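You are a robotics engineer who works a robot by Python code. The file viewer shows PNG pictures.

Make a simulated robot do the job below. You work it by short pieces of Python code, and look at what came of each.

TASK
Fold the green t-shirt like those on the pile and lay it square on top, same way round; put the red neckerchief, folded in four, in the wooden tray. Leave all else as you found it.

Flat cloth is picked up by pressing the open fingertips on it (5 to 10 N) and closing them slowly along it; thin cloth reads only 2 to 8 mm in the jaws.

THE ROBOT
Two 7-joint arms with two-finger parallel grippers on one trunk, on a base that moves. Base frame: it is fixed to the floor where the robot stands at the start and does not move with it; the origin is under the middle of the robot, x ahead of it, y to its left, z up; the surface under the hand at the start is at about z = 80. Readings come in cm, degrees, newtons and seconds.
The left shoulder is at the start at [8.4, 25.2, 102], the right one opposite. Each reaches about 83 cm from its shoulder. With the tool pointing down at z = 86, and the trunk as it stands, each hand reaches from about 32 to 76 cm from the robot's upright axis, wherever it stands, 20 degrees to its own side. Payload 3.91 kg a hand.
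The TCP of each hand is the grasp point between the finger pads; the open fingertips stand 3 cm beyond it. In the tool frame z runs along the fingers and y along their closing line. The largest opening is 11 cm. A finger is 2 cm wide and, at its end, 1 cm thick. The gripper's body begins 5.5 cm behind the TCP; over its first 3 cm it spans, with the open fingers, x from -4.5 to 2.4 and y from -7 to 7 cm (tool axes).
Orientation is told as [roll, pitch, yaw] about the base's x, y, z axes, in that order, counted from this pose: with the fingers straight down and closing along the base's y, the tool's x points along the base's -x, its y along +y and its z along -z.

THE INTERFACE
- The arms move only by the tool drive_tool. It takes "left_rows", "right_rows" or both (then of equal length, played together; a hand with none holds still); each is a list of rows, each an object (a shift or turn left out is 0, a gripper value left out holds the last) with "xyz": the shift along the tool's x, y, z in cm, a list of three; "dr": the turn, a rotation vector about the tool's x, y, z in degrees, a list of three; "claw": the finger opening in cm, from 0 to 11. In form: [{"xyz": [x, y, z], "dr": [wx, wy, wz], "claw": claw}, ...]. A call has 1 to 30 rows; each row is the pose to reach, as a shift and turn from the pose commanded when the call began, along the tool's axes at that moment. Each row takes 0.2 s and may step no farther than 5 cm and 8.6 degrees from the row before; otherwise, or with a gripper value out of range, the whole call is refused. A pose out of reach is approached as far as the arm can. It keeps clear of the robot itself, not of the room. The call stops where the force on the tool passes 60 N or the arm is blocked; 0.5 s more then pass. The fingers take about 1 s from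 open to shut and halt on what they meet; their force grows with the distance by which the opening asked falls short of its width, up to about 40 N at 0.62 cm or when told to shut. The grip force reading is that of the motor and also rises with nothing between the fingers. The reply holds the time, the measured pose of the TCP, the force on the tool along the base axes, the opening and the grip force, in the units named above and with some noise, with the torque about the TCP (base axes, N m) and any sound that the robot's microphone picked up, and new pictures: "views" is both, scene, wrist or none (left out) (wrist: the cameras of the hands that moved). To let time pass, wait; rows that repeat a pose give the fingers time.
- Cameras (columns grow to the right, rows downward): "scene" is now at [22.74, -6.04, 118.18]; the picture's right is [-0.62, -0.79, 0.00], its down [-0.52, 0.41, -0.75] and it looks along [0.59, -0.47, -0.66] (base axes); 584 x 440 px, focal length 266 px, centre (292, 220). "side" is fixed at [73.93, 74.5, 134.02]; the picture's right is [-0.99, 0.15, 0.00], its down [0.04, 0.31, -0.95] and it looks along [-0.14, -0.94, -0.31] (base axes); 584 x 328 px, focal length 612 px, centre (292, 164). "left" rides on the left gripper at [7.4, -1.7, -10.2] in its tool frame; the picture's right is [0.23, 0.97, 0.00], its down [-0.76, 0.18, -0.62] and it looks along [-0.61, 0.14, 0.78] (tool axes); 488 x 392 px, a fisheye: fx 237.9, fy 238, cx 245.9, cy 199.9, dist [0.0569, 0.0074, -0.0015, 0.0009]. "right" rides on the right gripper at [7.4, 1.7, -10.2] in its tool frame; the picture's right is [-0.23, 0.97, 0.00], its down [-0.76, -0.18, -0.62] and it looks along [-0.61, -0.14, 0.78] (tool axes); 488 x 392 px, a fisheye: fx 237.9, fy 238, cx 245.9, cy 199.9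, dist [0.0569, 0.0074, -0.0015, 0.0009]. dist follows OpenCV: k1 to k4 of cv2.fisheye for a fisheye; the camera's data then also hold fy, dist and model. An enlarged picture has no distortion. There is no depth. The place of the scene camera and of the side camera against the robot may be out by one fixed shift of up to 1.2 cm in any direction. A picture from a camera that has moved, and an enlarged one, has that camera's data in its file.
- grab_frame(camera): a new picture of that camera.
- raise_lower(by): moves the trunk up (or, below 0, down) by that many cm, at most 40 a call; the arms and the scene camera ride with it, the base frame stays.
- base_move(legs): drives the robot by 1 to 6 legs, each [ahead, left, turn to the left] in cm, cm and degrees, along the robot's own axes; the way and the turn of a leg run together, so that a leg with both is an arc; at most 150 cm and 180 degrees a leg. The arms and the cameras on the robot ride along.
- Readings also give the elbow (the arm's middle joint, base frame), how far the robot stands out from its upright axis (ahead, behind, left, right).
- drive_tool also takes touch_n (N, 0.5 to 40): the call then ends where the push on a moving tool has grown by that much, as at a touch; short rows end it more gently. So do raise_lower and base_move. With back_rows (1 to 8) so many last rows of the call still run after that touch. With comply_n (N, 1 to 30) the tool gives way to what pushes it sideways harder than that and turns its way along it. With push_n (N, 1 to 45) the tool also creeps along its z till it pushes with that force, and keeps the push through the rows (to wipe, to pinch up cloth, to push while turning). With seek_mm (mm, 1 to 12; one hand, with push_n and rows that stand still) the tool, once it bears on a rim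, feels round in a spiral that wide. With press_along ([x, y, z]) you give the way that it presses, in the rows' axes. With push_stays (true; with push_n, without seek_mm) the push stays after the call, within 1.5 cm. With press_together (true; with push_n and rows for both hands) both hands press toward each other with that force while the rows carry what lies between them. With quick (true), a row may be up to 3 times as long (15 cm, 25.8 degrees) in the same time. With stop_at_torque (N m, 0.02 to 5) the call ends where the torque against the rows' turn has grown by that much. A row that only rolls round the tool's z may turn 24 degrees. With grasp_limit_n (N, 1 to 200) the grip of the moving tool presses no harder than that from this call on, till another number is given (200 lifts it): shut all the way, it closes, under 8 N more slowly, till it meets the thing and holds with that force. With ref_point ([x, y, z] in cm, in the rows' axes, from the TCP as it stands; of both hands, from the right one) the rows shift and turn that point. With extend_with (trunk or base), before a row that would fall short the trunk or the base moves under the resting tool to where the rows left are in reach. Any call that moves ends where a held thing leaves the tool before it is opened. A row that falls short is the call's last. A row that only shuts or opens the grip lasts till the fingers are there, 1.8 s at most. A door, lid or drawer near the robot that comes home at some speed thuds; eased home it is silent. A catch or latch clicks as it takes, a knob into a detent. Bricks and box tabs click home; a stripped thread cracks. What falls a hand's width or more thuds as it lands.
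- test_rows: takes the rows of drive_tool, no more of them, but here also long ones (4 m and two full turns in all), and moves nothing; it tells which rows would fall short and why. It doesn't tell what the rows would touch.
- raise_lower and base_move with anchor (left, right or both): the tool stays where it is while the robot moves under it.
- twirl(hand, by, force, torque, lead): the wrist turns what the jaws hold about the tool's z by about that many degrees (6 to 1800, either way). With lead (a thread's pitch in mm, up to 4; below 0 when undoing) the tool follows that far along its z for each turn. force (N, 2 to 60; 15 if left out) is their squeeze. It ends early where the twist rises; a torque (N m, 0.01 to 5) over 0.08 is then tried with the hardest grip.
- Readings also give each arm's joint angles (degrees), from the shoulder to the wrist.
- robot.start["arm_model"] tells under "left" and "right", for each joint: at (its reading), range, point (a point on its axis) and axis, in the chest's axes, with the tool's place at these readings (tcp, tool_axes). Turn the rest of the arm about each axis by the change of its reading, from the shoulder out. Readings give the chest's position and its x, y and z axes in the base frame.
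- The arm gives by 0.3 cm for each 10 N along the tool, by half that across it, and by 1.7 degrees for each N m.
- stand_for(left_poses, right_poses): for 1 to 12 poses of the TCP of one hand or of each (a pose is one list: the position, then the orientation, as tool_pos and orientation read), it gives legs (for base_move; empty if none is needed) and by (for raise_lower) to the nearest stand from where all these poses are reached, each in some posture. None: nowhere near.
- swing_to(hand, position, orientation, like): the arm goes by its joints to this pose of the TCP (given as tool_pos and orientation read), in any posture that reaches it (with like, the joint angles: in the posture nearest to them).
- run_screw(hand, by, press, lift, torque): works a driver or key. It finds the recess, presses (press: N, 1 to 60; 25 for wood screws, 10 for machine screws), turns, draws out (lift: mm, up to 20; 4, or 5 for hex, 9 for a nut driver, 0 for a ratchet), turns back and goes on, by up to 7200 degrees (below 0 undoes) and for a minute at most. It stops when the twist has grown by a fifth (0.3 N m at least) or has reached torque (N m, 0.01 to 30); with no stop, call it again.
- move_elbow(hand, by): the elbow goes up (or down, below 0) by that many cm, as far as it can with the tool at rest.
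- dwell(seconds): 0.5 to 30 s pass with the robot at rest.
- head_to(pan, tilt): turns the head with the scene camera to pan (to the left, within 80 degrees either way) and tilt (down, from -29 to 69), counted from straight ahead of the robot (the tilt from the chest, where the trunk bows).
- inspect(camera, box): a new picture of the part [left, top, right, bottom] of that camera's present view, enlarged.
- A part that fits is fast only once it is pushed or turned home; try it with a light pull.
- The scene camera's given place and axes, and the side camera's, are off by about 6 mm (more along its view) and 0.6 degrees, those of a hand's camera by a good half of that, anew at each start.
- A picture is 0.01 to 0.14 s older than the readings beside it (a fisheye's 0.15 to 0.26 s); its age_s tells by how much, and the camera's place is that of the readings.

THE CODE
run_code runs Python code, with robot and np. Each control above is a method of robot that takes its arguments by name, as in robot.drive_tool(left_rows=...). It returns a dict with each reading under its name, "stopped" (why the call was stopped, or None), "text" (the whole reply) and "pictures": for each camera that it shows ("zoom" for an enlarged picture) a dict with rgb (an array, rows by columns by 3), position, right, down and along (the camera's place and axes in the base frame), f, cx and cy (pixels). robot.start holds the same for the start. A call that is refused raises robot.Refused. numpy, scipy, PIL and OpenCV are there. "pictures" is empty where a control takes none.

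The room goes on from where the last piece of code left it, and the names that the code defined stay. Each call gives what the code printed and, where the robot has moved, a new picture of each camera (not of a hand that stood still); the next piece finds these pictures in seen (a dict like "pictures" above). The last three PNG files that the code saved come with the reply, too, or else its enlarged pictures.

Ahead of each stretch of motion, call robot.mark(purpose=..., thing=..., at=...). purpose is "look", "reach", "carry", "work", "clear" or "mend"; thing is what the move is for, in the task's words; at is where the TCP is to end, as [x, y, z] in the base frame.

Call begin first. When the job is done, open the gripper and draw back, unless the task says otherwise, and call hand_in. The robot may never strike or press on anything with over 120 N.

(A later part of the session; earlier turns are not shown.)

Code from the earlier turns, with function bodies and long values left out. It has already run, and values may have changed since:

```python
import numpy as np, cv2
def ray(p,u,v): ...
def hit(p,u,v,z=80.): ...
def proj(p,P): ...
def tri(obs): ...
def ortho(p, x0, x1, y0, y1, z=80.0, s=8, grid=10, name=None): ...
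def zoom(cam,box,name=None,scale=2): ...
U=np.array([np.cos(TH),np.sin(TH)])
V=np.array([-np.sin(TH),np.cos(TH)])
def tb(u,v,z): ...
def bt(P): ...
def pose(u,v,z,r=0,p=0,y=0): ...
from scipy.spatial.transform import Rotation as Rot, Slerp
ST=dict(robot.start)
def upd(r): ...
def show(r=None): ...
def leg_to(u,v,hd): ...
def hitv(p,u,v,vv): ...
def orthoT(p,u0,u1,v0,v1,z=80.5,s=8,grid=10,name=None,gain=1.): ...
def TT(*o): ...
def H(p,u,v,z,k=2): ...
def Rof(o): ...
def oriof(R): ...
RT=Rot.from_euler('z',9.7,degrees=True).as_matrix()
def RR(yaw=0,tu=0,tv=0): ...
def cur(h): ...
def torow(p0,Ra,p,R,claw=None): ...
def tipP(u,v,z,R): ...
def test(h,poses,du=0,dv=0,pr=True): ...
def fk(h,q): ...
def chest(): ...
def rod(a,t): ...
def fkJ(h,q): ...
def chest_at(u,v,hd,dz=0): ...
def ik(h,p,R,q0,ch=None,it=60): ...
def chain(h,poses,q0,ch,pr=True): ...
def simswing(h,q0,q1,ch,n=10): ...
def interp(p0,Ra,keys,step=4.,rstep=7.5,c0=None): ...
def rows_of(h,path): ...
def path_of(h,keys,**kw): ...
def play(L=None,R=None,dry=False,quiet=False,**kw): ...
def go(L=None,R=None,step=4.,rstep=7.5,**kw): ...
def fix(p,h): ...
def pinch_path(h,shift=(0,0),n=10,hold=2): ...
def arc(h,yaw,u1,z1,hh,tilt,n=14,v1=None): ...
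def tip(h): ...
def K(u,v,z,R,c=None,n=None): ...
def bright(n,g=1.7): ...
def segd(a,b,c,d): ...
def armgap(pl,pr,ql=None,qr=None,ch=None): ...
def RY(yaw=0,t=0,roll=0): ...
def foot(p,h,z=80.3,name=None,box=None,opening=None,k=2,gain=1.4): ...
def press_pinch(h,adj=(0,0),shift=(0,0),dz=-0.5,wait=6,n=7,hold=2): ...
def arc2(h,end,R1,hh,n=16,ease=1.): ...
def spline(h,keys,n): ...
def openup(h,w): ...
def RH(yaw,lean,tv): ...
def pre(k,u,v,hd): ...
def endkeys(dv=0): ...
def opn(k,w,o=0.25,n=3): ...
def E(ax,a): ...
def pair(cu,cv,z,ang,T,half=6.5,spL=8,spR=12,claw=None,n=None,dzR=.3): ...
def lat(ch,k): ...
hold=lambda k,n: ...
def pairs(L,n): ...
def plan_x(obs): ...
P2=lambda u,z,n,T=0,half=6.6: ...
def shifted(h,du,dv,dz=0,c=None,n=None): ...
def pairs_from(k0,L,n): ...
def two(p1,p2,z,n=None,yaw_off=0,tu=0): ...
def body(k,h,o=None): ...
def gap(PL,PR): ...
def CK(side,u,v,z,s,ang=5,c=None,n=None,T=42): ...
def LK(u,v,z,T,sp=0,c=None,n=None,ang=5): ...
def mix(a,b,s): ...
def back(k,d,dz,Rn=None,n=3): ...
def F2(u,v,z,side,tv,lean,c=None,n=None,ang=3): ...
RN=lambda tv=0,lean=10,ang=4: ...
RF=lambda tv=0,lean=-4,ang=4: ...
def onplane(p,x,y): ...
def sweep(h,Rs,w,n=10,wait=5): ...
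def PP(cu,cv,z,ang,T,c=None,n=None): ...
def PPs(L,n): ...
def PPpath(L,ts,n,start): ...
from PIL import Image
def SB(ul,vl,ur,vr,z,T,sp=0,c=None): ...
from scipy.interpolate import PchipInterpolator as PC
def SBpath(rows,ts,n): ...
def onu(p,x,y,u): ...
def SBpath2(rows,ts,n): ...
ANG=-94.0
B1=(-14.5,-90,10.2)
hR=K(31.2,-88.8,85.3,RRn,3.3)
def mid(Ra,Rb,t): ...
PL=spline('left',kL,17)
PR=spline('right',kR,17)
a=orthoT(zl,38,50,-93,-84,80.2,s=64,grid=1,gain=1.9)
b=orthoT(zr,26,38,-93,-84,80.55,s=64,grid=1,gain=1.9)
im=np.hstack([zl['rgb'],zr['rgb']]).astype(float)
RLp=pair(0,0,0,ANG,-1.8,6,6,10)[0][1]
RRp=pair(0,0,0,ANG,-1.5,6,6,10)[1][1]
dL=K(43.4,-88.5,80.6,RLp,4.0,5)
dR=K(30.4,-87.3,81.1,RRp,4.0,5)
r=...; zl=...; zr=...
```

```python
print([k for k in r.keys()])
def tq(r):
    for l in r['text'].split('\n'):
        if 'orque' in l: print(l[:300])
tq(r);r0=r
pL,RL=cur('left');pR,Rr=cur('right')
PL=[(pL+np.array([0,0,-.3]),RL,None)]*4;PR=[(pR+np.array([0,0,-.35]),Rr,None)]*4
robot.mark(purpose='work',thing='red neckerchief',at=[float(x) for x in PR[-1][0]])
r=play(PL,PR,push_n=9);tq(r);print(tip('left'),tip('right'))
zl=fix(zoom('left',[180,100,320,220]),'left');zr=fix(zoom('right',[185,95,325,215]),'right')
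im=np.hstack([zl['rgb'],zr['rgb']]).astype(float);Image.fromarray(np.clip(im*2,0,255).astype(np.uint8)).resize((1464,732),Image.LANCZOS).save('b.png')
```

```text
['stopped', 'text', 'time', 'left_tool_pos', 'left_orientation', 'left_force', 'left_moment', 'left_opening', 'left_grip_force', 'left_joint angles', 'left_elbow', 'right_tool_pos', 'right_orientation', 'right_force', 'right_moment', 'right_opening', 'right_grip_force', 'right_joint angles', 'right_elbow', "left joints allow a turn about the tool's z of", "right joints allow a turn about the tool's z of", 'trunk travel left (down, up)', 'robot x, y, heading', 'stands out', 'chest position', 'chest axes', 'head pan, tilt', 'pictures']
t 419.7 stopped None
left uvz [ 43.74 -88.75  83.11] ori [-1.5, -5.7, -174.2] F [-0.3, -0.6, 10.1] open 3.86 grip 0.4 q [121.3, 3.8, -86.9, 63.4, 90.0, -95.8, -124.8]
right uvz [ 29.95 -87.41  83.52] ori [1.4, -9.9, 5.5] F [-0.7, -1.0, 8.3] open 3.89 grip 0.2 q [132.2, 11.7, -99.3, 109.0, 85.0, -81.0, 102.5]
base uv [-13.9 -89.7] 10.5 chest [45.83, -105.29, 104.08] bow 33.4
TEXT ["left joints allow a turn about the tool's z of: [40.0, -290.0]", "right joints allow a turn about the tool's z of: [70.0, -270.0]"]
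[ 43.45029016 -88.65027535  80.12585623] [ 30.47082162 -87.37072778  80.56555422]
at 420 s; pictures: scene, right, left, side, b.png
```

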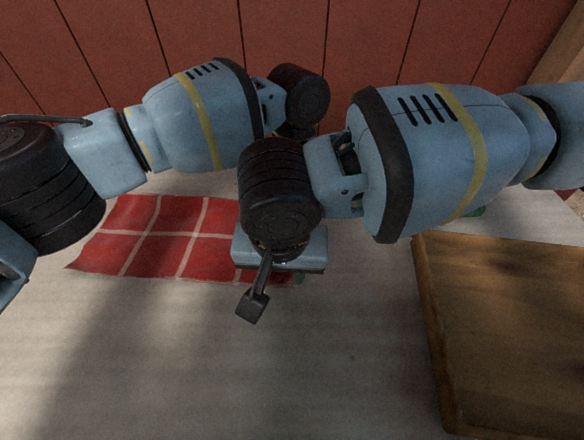

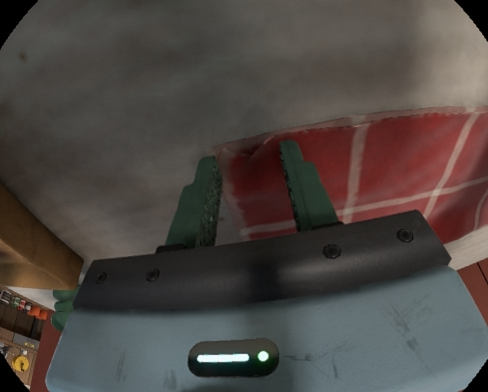

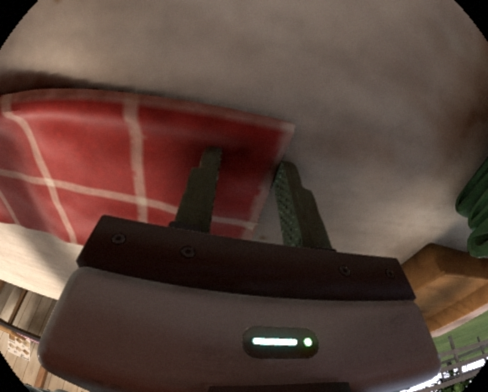

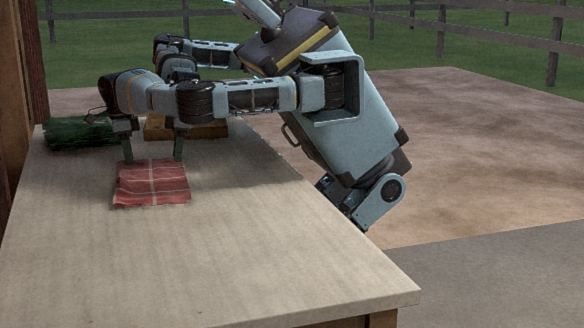

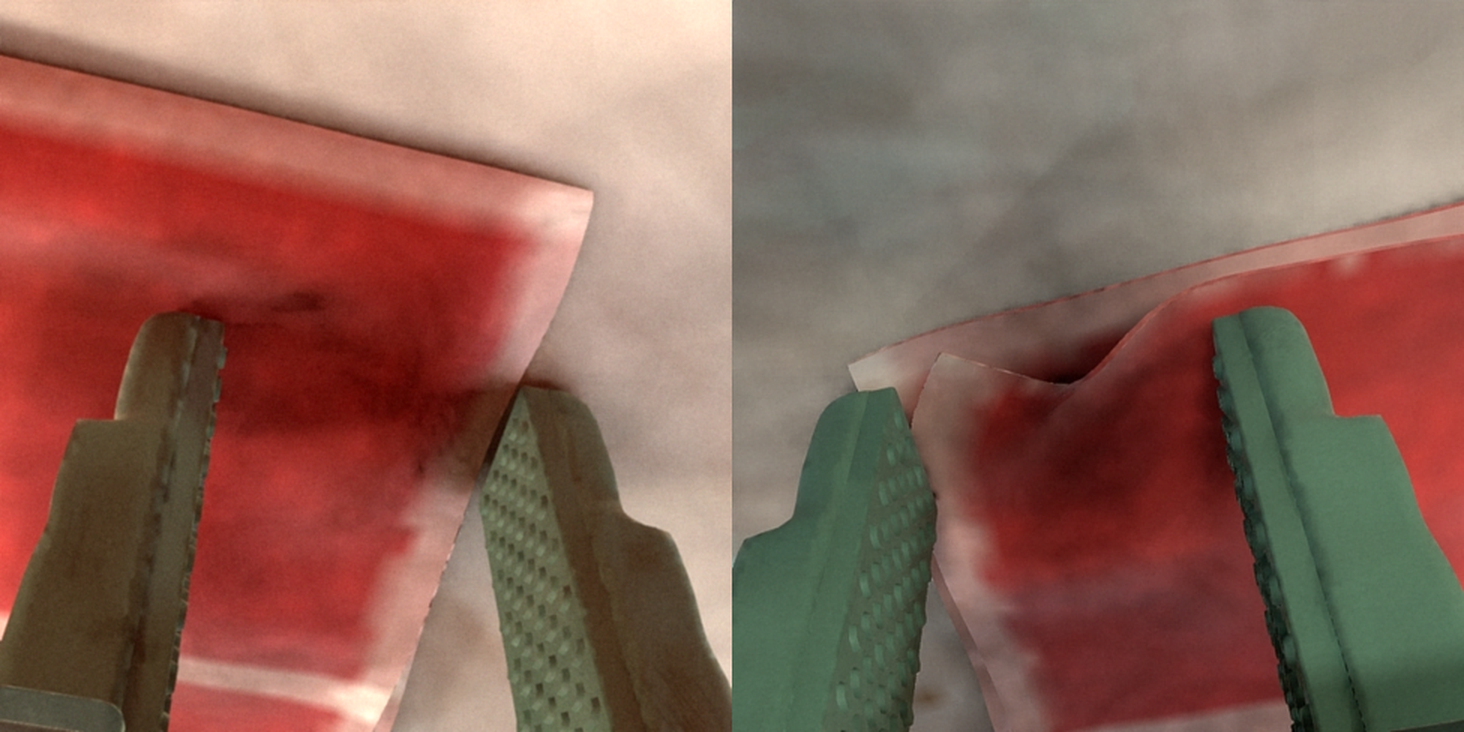

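```python
def cop(h,r,r0):
    F=np.array(r[h+'_force'])-np.array(r0[h+'_force']);M=(np.array(r[h+'_moment'])-np.array(r0[h+'_moment']))*100
    R=cur(h)[1];f=R.T@F;m=R.T@M
    # contact at (x,y,3): m = c x f
    y=(m[0]+3*f[1])/f[2];x=(3*f[0]-m[1])/f[2]
    c=R@np.array([x,y,0]);print(h,'F',F.round(1),'M',M.round(1),'tool xy',round(x,2),round(y,2),'uv',round(c[:2]@U[:2],2),round(c[:2]@V[:2],2))
for h in('left','right'): print(r0[h+'_moment'],r[h+'_moment']);cop(h,r,r0)
```

```text
[0.05, 0.0, 0.01] [-0.18, -0.07, -0.01]
left F [-0.3 -0.3  9.9] M [-23.  -7.  -2.] tool xy 0.88 2.37 uv 0.71 -2.42
[0.01, -0.03, 0.0] [-0.13, 0.02, -0.01]
right F [-0.5 -0.9  8.4] M [-14.   5.  -1.] tool xy 1.07 -1.37 uv -1.14 -1.29
at 420 s; pictures: none, as the robot has not moved
```

```python
def pinch2(h,T0,T1,shift,wait=2,n=11,hold=2):
    p,R=cur(h);o=ST[h+'_opening'];t=p+3*R[:,2]
    l=RT@np.array([-np.sin(np.radians(ANG)),np.cos(np.radians(ANG)),0]);f=RT@np.array([np.cos(np.radians(ANG)),np.sin(np.radians(ANG)),0])
    out=[]
    for i in range(1-wait,n+1+hold):
        s=min(1,max(0,i/n));dT=T0+(T1-T0)*s**1.5
        Rn=Rot.from_rotvec(l*np.radians(dT)).as_matrix()@R   # + : outer finger lower
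        c=None if i<1 else (0 if i>=n-1 else o*(1-i/(n-.5)))
        out.append((t-f*shift*s-3*Rn[:,2],Rn,c))
    return out
PL=pinch2('left',-0.8,1.0,1.8);PR=pinch2('right',-0.1,1.1,1.8)
for P in(PL,PR):
    for k in(P[0],P[-1]):
        y=k[1][:,1];y=y*np.sign(-(y[:2]@V[:2]));print('outer dir z (deg)',round(np.degrees(y[2]),2),bt(k[0]+3*k[1][:,2]).round(2))
print([None if p[2] is None else round(p[2],2) for p in PL])
```

```text
outer dir z (deg) -0.69 [ 43.45 -88.65  80.13]
outer dir z (deg) -2.49 [ 43.58 -86.85  80.13]
outer dir z (deg) -1.28 [ 30.47 -87.37  80.57]
outer dir z (deg) -2.48 [ 30.6  -85.58  80.57]
[None, None, 3.49, 3.12, 2.76, 2.39, 2.02, 1.65, 1.29, 0.92, 0.55, 0, 0, 0, 0]
at 420 s; pictures: none, as the robot has not moved
```

```python
robot.mark(purpose='work',thing='red neckerchief',at=[float(x) for x in PR[-1][0]])
r=play(PL,PR,push_n=9);print(tip('left'),tip('right'))
zl=fix(zoom('left',[180,90,320,210]),'left');zr=fix(zoom('right',[185,85,325,205]),'right')
im=np.hstack([zl['rgb'],zr['rgb']]).astype(float);Image.fromarray(np.clip(im*2,0,255).astype(np.uint8)).resize((1464,732),Image.LANCZOS).save('b.png')
zoom('side',[110,135,200,175],'c.png');bright('c.png',1.9)
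```

```text
t 422.9 stopped None
left uvz [ 43.79 -87.11  83.06] ori [-2.6, -5.9, -174.4] F [-0.4, -2.6, 8.8] open 0.87 grip 24.6 q [121.2, 5.9, -87.0, 65.3, 89.6, -96.8, -125.3]
right uvz [ 30.13 -85.74  83.53] ori [2.5, -10.3, 5.2] F [0.5, -2.6, 8.3] open 0.39 grip 6.3 q [131.6, 9.5, -98.7, 106.9, 84.2, -80.6, 103.0]
base uv [-13.9 -89.7] 10.5 chest [45.86, -105.31, 104.08] bow 33.5
TEXT ["left joints allow a turn about the tool's z of: [40.0, -290.0]", "right joints allow a turn about the tool's z of: [70.0, -270.0]"]
[ 43.4908155  -86.95552481  80.07896348] [ 30.67852298 -85.65468085  80.58115421]
at 423 s; pictures: scene, right, left, side, b.png, c.png
```

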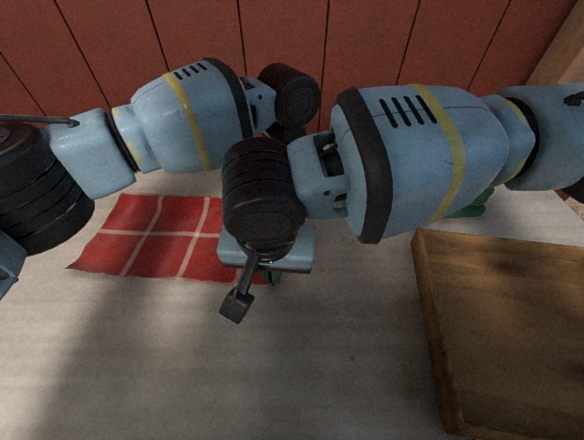

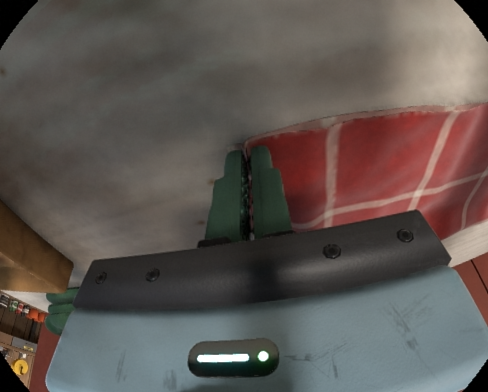

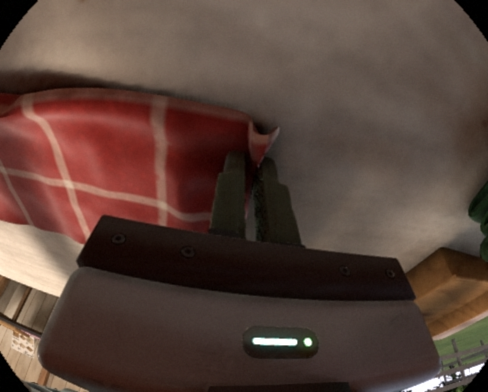

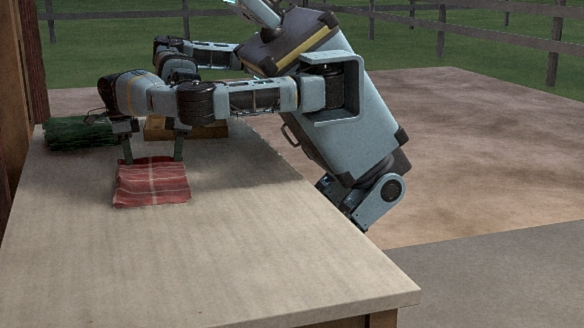

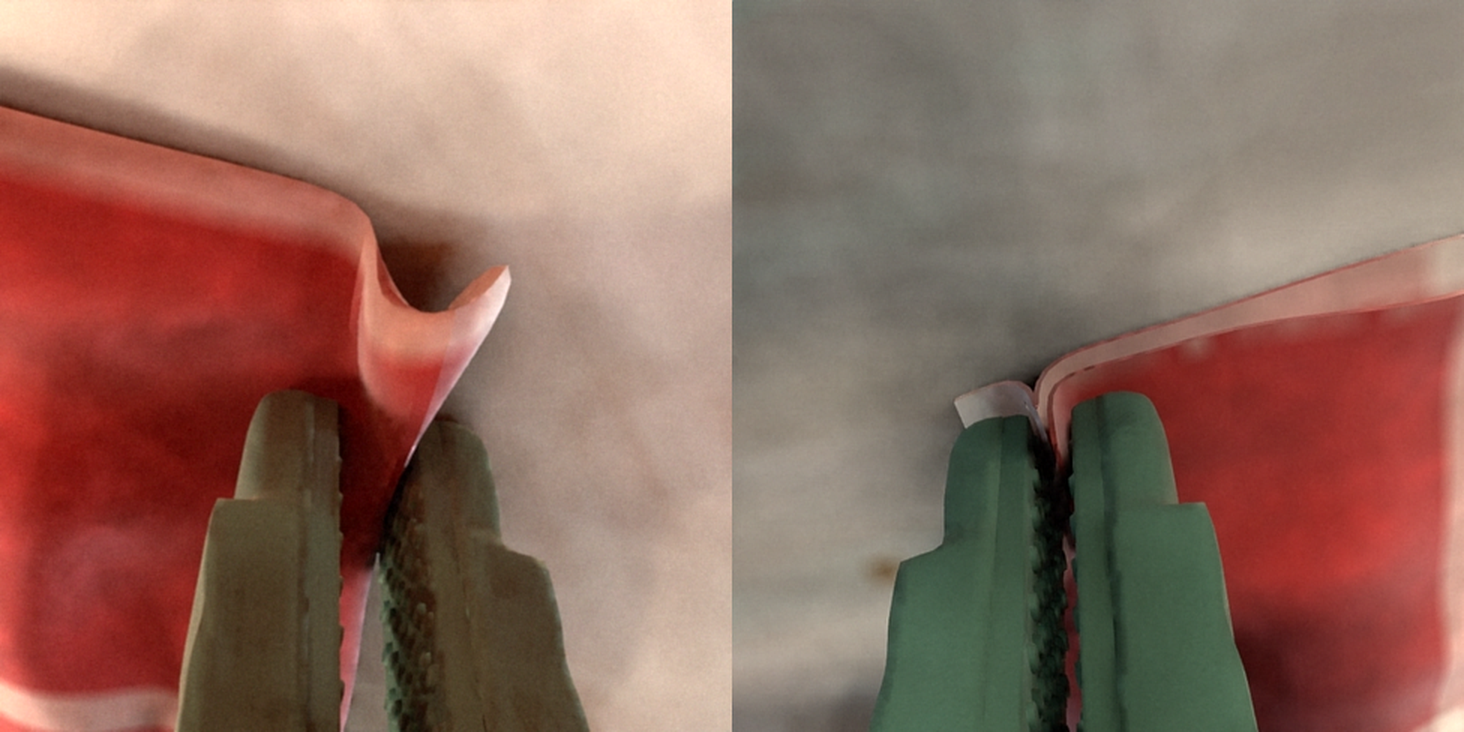

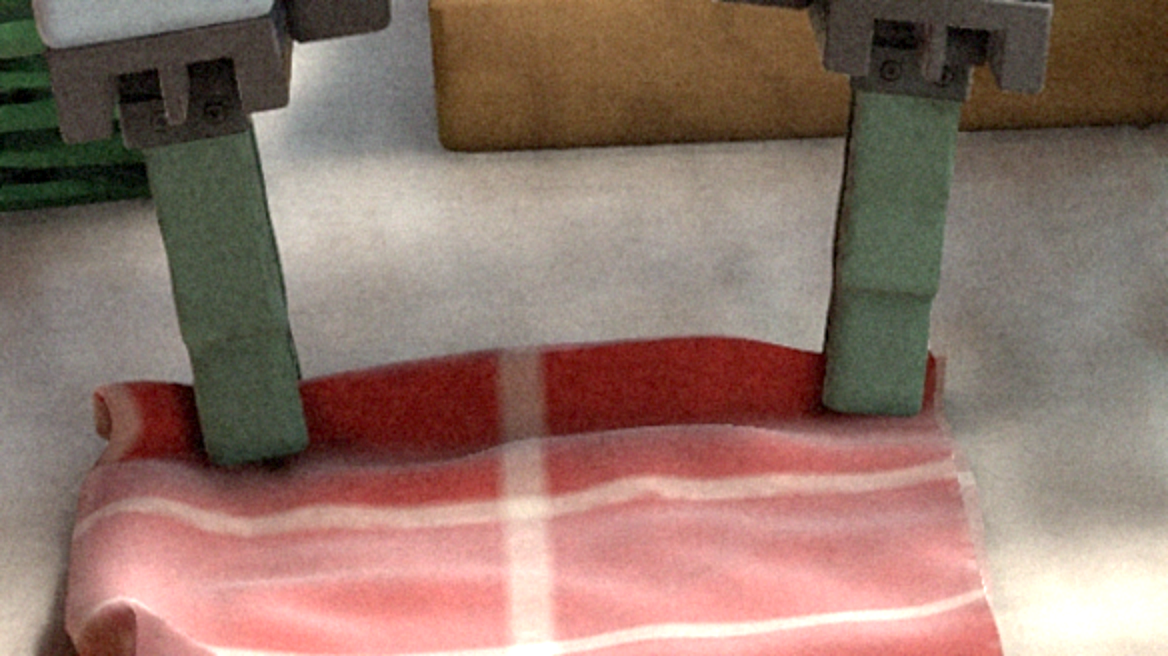

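```python
tl,tr=tip('left'),tip('right');RL=cur('left')[1];Rr=cur('right')[1]
RL0=pair(0,0,0,ANG,0,6,6,10)[0][1];RR0=pair(0,0,0,ANG,0,6,6,10)[1][1]
kL=[K(tl[0],tl[1],tl[2]+1,RL),K(tl[0]+.05,tl[1]+.7,tl[2]+5,RL0)]
kR=[K(tr[0],tr[1],tr[2]+1,Rr),K(tr[0]+.05,tr[1]+.7,tr[2]+5,RR0)]
PL=spline('left',kL,6);PR=spline('right',kR,6)
robot.mark(purpose='carry',thing='red neckerchief',at=[float(x) for x in PR[-1][0]])
play(PL,PR)
zl=fix(zoom('left',[180,90,320,210]),'left');zr=fix(zoom('right',[185,85,325,205]),'right')
im=np.hstack([zl['rgb'],zr['rgb']]).astype(float);Image.fromarray(np.clip(im*2,0,255).astype(np.uint8)).resize((1464,732),Image.LANCZOS).save('b.png')
zoom('side',[105,130,205,180],'c.png');bright('c.png',1.9)
zoom('scene',[180,230,320,320],'a.png');bright('a.png',2.2)
```

```text
t 425.1 stopped None
left uvz [ 43.91 -86.14  87.63] ori [-0.3, -6.2, -174.2] F [-0.4, -0.5, -0.1] open 0.84 grip 22.3 q [124.0, 8.1, -83.0, 66.9, 92.1, -100.2, -125.1]
right uvz [ 30.28 -84.82  88.12] ori [0.5, -9.8, 5.6] F [0.1, -0.3, -0.3] open 0.34 grip 6.0 q [135.2, 7.4, -94.3, 103.6, 90.3, -86.0, 100.7]
base uv [-13.9 -89.7] 10.5 chest [45.98, -105.24, 104.07] bow 33.5
TEXT ["left joints allow a turn about the tool's z of: [40.0, -300.0]", "right joints allow a turn about the tool's z of: [70.0, -270.0]"]
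at 425 s; pictures: scene, right, left, side, b.png, c.png, a.png
```

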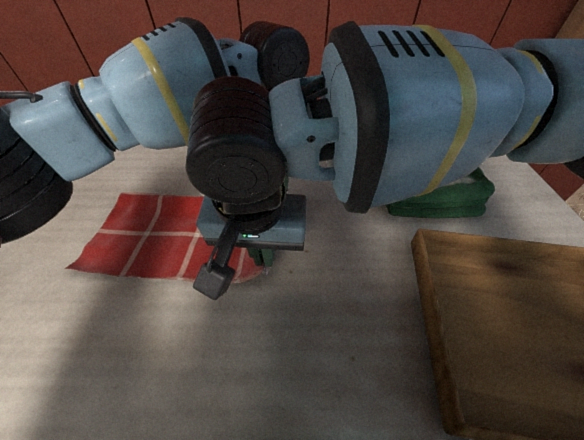

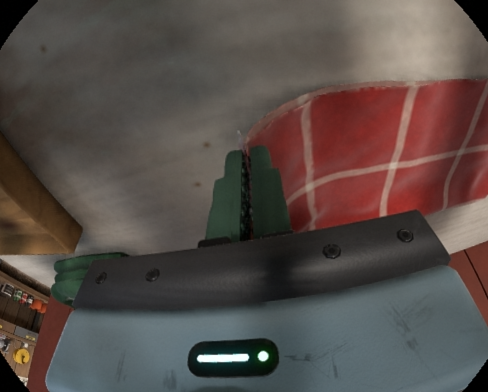

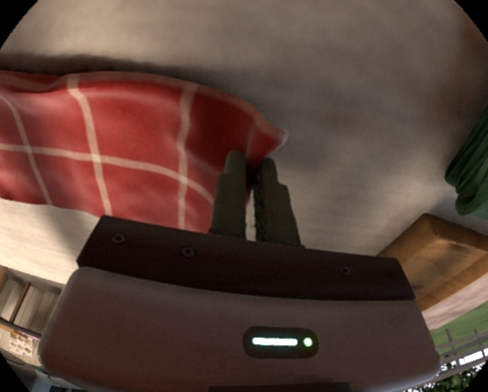

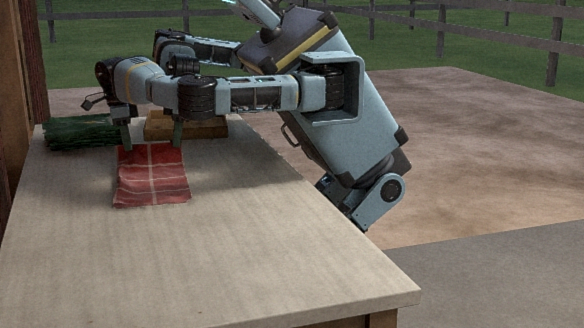

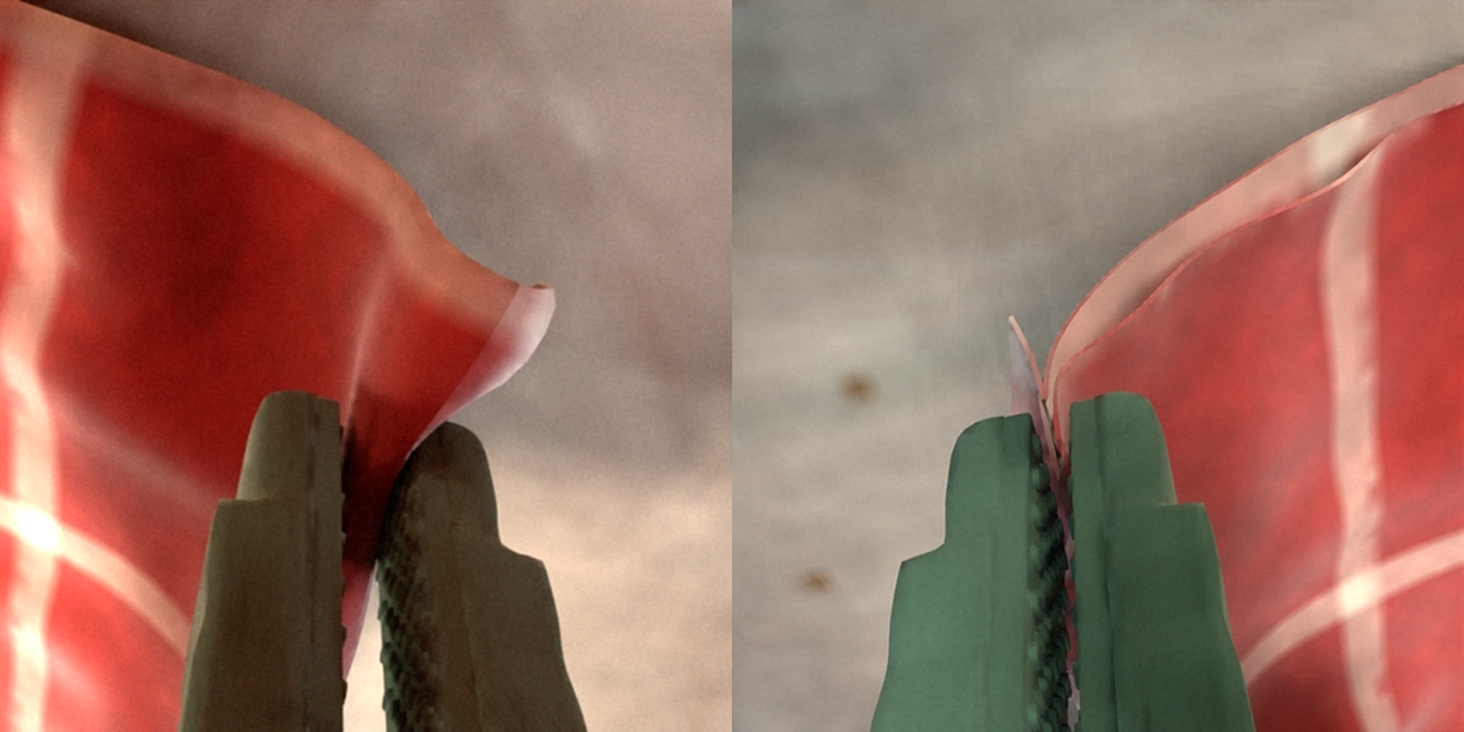

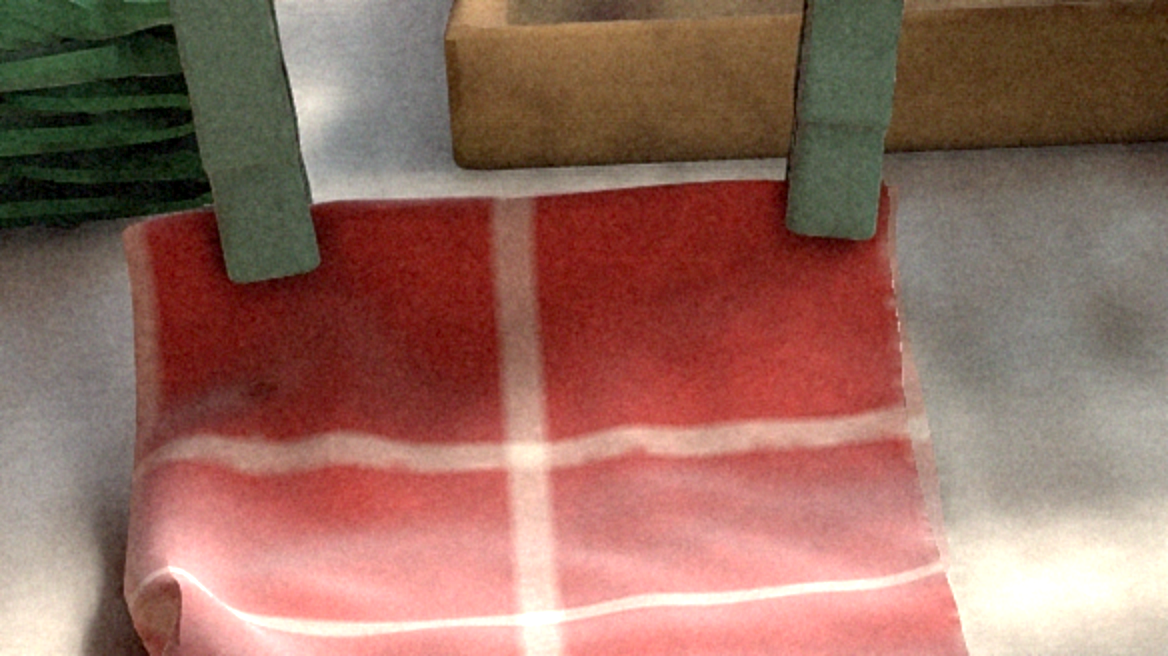

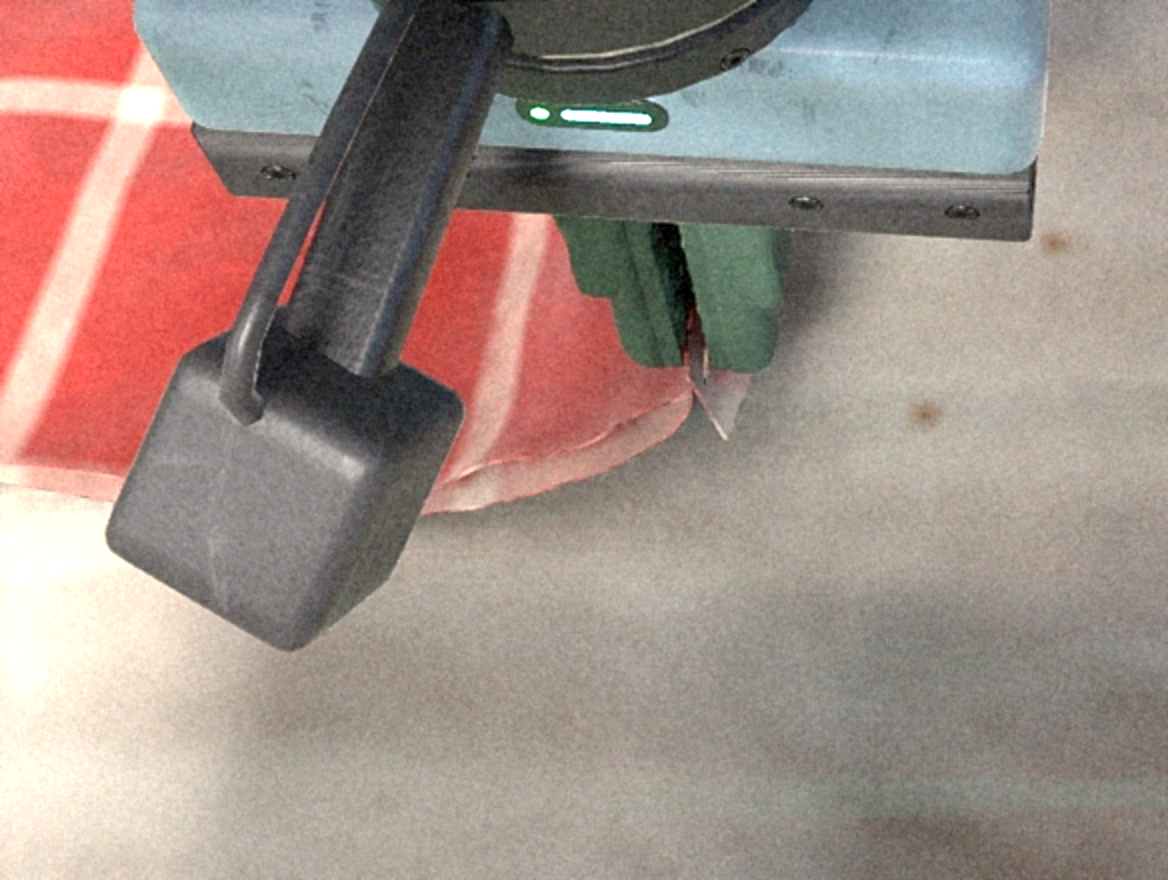

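```python
def grab_rig(ang0):
    pL,RL=cur('left');pR,Rr=cur('right');tL=pL+3*RL[:,2];tR=pR+3*Rr[:,2];c=(tL+tR)/2
    B=RT@Rot.from_euler('z',ang0,degrees=True).as_matrix()
    return dict(L=(B.T@(pL-c),B.T@RL),R=(B.T@(pR-c),B.T@Rr)),bt(c)
RIG,c0=grab_rig(-95.0);print(c0,RIG['L'][0].round(2),RIG['R'][0].round(2))
def rig(cu,cv,z,ang,T,c=None,n=None):
    B=RT@Rot.from_euler('z',ang,degrees=True).as_matrix()@Rot.from_euler('y',-T,degrees=True).as_matrix();C=tb(cu,cv,z)
    ks=[(C+B@RIG[h][0],B@RIG[h][1],c) for h in'LR']
    return ks if n is None else [k+(n,) for k in ks]
def rigpath(rows,ts,n):
    S=PC(ts,np.array(rows,float));ks=[rig(*S(t)) for t in np.linspace(0,ts[-1],n+1)[1:]];return [k[0] for k in ks],[k[1] for k in ks]
k=rig(*c0,-95,0);print(np.abs(k[0][0]-cur('left')[0]).max())
for rows in ([(*c0,-95,0),(38,-82,95,-95,0),(40,-79,105,-90,0),(42,-80,112,-65,6),(43,-84,117,-32,18),(42,-88,119.5,0,28)],
             [(*c0,-95,0),(39,-82,95,-92,0),(42,-80,104,-78,3),(43,-81,111,-52,10),(43,-84,116.5,-25,20),(42,-88,119.5,0,28)],
             [(*c0,-95,0),(40,-82,94,-85,0),(43,-81,102,-62,6),(44,-82,109,-38,14),(44,-85,115,-16,22),(43,-88,119.5,0,28)]):
    PL,PR=rigpath(rows,[0,5,10,16,22,28],28);r=play(PL,PR,dry=True)
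    if 'every row' in r['text']: print('OK',rows);break
```

```text
[ 37.19194887 -85.4689746   84.90573843] [0.08 6.76 2.72] [-0.04 -6.94  3.21]
1.4210854715202004e-14
28 rows: every row is in reach
OK [(np.float64(37.19194886946782), np.float64(-85.46897459915273), np.float64(84.90573842964942), -95, 0), (38, -82, 95, -95, 0), (40, -79, 105, -90, 0), (42, -80, 112, -65, 6), (43, -84, 117, -32, 18), (42, -88, 119.5, 0, 28)]
at 425 s; pictures: scene, side
```

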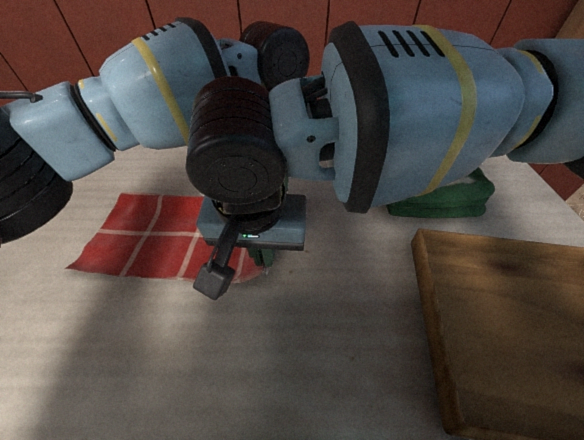

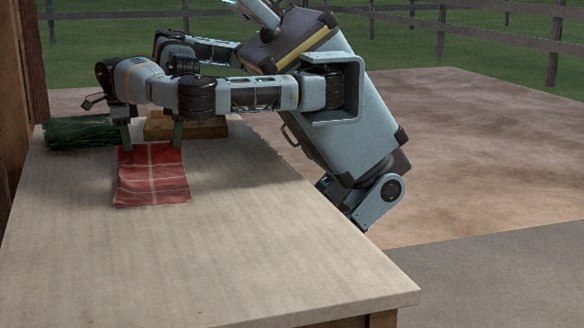

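```python
ql=qr=None
for i in(4,9,13,17,21,27): ql,qr=armgap(PL[i],PR[i],ql,qr)
PLall,PRall=PL,PR
robot.mark(purpose='carry',thing='red neckerchief',at=[float(x) for x in PR[-1][0]])
r=play(PL[:12],PR[:12])
zl=fix(zoom('left',[150,60,330,220]),'left');zr=fix(zoom('right',[185,50,365,210]),'right')
im=np.hstack([zl['rgb'],zr['rgb']]).astype(float);Image.fromarray(np.clip(im*2,0,255).astype(np.uint8)).resize((1464,732),Image.LANCZOS).save('b.png')
zoom('side',[80,50,230,200],'c.png');bright('c.png',1.7)
```

```text
err 0.0 0.0 [ 146.   10. -104.   63.  118.  -96. -133.] [146.   1. -89.  91. 102. -91.  94.] fore-fore 12.4 foreL-handR 12.1 handL-foreR 18.9 hand-hand 13.7
err 0.0 0.0 [ 156.    5. -112.   44.  129. -105. -143.] [154.  -5. -84.  71. 108. -99.  79.] fore-fore 10.6 foreL-handR 9.3 handL-foreR 18.9 hand-hand 13.7
err 0.0 0.0 [ 157.   -1. -119.   24.  136. -112. -139.] [ 158.   -5.  -84.   63.  110. -104.   56.] fore-fore 12.3 foreL-handR 10.1 handL-foreR 18.9 hand-hand 13.7
err 0.0 0.0 [ 159.    5. -107.   30.  130. -108. -115.] [ 162.   -2.  -85.   60.  109. -107.   29.] fore-fore 16.4 foreL-handR 15.3 handL-foreR 18.9 hand-hand 13.7
err 0.0 0.0 [ 157.   16.  -83.   53.  110. -102.  -78.] [ 162.    5.  -82.   65.  102. -107.    3.] fore-fore 19.0 foreL-handR 18.7 handL-foreR 18.9 hand-hand 13.7
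err 0.0 0.0 [ 158.   18.  -74.   75.   95. -103.  -30.] [ 157.   17.  -72.   75.   95. -102.  -30.] fore-fore 19.0 foreL-handR 18.6 handL-foreR 18.9 hand-hand 13.7
t 428.1 stopped None
left uvz [ 47.34 -78.44 110.42] ori [0.9, -6.0, -163.4] F [0.0, -0.4, -0.4] open 0.84 grip 21.8 q [149.1, 3.6, -88.4, 35.0, 107.4, -116.0, -137.5]
right uvz [ 33.9  -79.59 110.86] ori [-0.9, -9.4, 16.7] F [0.1, -0.2, -0.2] open 0.34 grip 5.4 q [152.9, -6.3, -79.1, 66.0, 104.7, -105.1, 69.8]
base uv [-13.9 -89.7] 10.5 chest [45.98, -105.23, 104.1] bow 33.5
TEXT ["left joints allow a turn about the tool's z of: [30.0, -310.0]", "right joints allow a turn about the tool's z of: [20.0, -90.0]"]
at 428 s; pictures: scene, right, left, side, b.png, c.png
```

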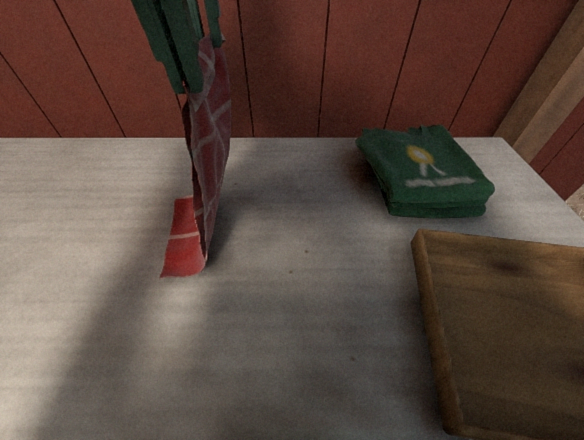

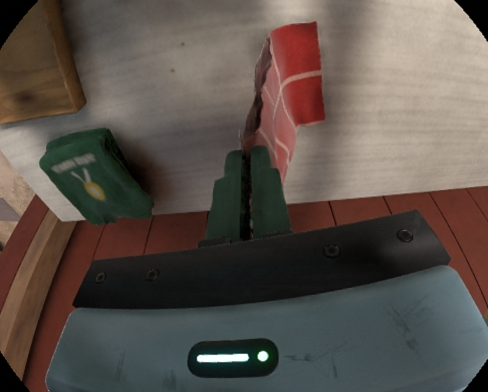

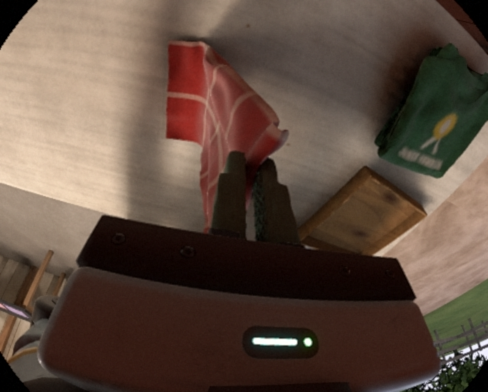

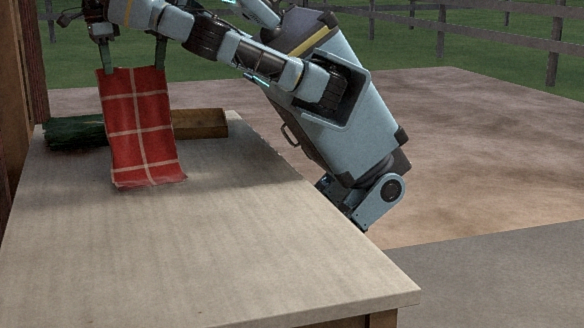

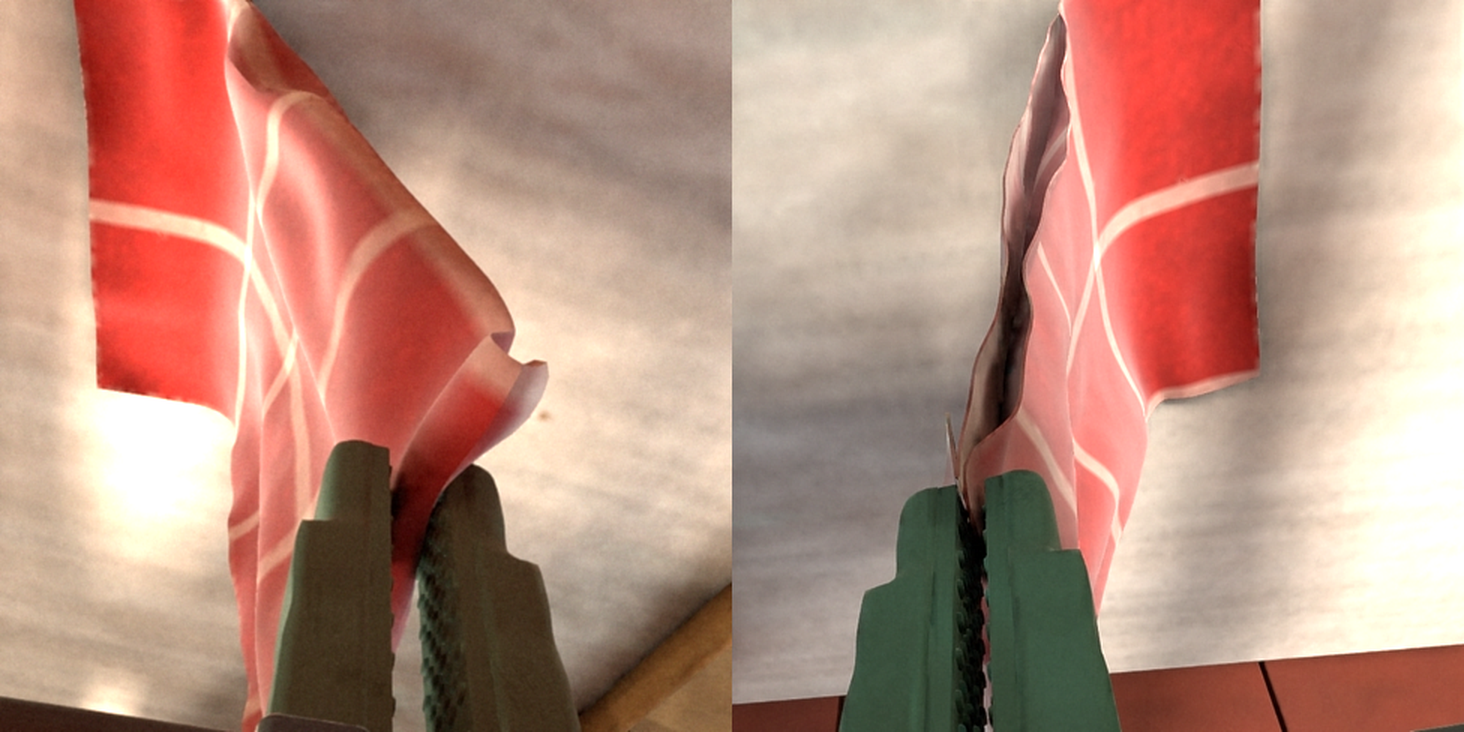

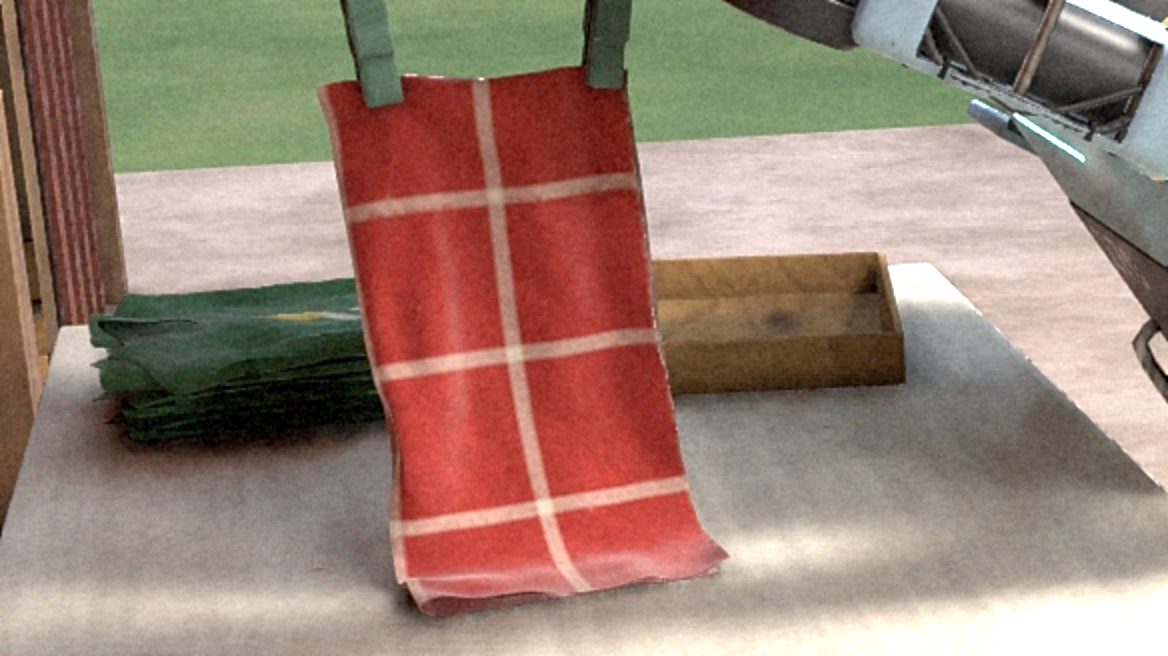

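```python
PL,PR=PLall[12:],PRall[12:]
r=play(PL,PR,dry=True)
if 'every row' in r['text']:
    robot.mark(purpose='carry',thing='red neckerchief',at=[float(x) for x in PR[-1][0]])
    r=play(PL,PR);print(tip('left'),tip('right'))
    zl=fix(zoom('left',[110,30,310,220]),'left');zr=fix(zoom('right',[185,20,385,210]),'right')
    im=np.hstack([zl['rgb'],zr['rgb']]).astype(float);Image.fromarray(np.clip(im*1.6,0,255).astype(np.uint8)).resize((1464,732),Image.LANCZOS).save('b.png')
    zoom('side',[70,0,220,170],'c.png');bright('c.png',1.7)
```

```text
16 rows: every row is in reach
t 432.0 stopped None
left uvz [ 40.91 -81.3  121.86] ori [27.8, -5.7, -82.2] F [-0.1, 0.9, -0.3] open 0.25 grip 39.8 q [163.4, 19.0, -83.7, 75.1, 101.5, -97.2, -31.4]
right uvz [ 40.38 -94.95 122.22] ori [-28.0, -8.4, 104.9] F [0.3, -0.1, -0.4] open 0.34 grip 4.7 q [155.9, 17.2, -70.3, 75.7, 93.7, -102.9, -29.7]
base uv [-13.9 -89.7] 10.5 chest [45.98, -105.21, 104.08] bow 33.5
TEXT ["left joints allow a turn about the tool's z of: [140.0, -200.0]", "right joints allow a turn about the tool's z of: [200.0, -140.0]"]
[ 42.29550635 -81.61438897 119.21937832] [ 41.74660817 -94.43790477 119.59957312]
at 434 s; pictures: scene, right, left, side, b.png, c.png
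```

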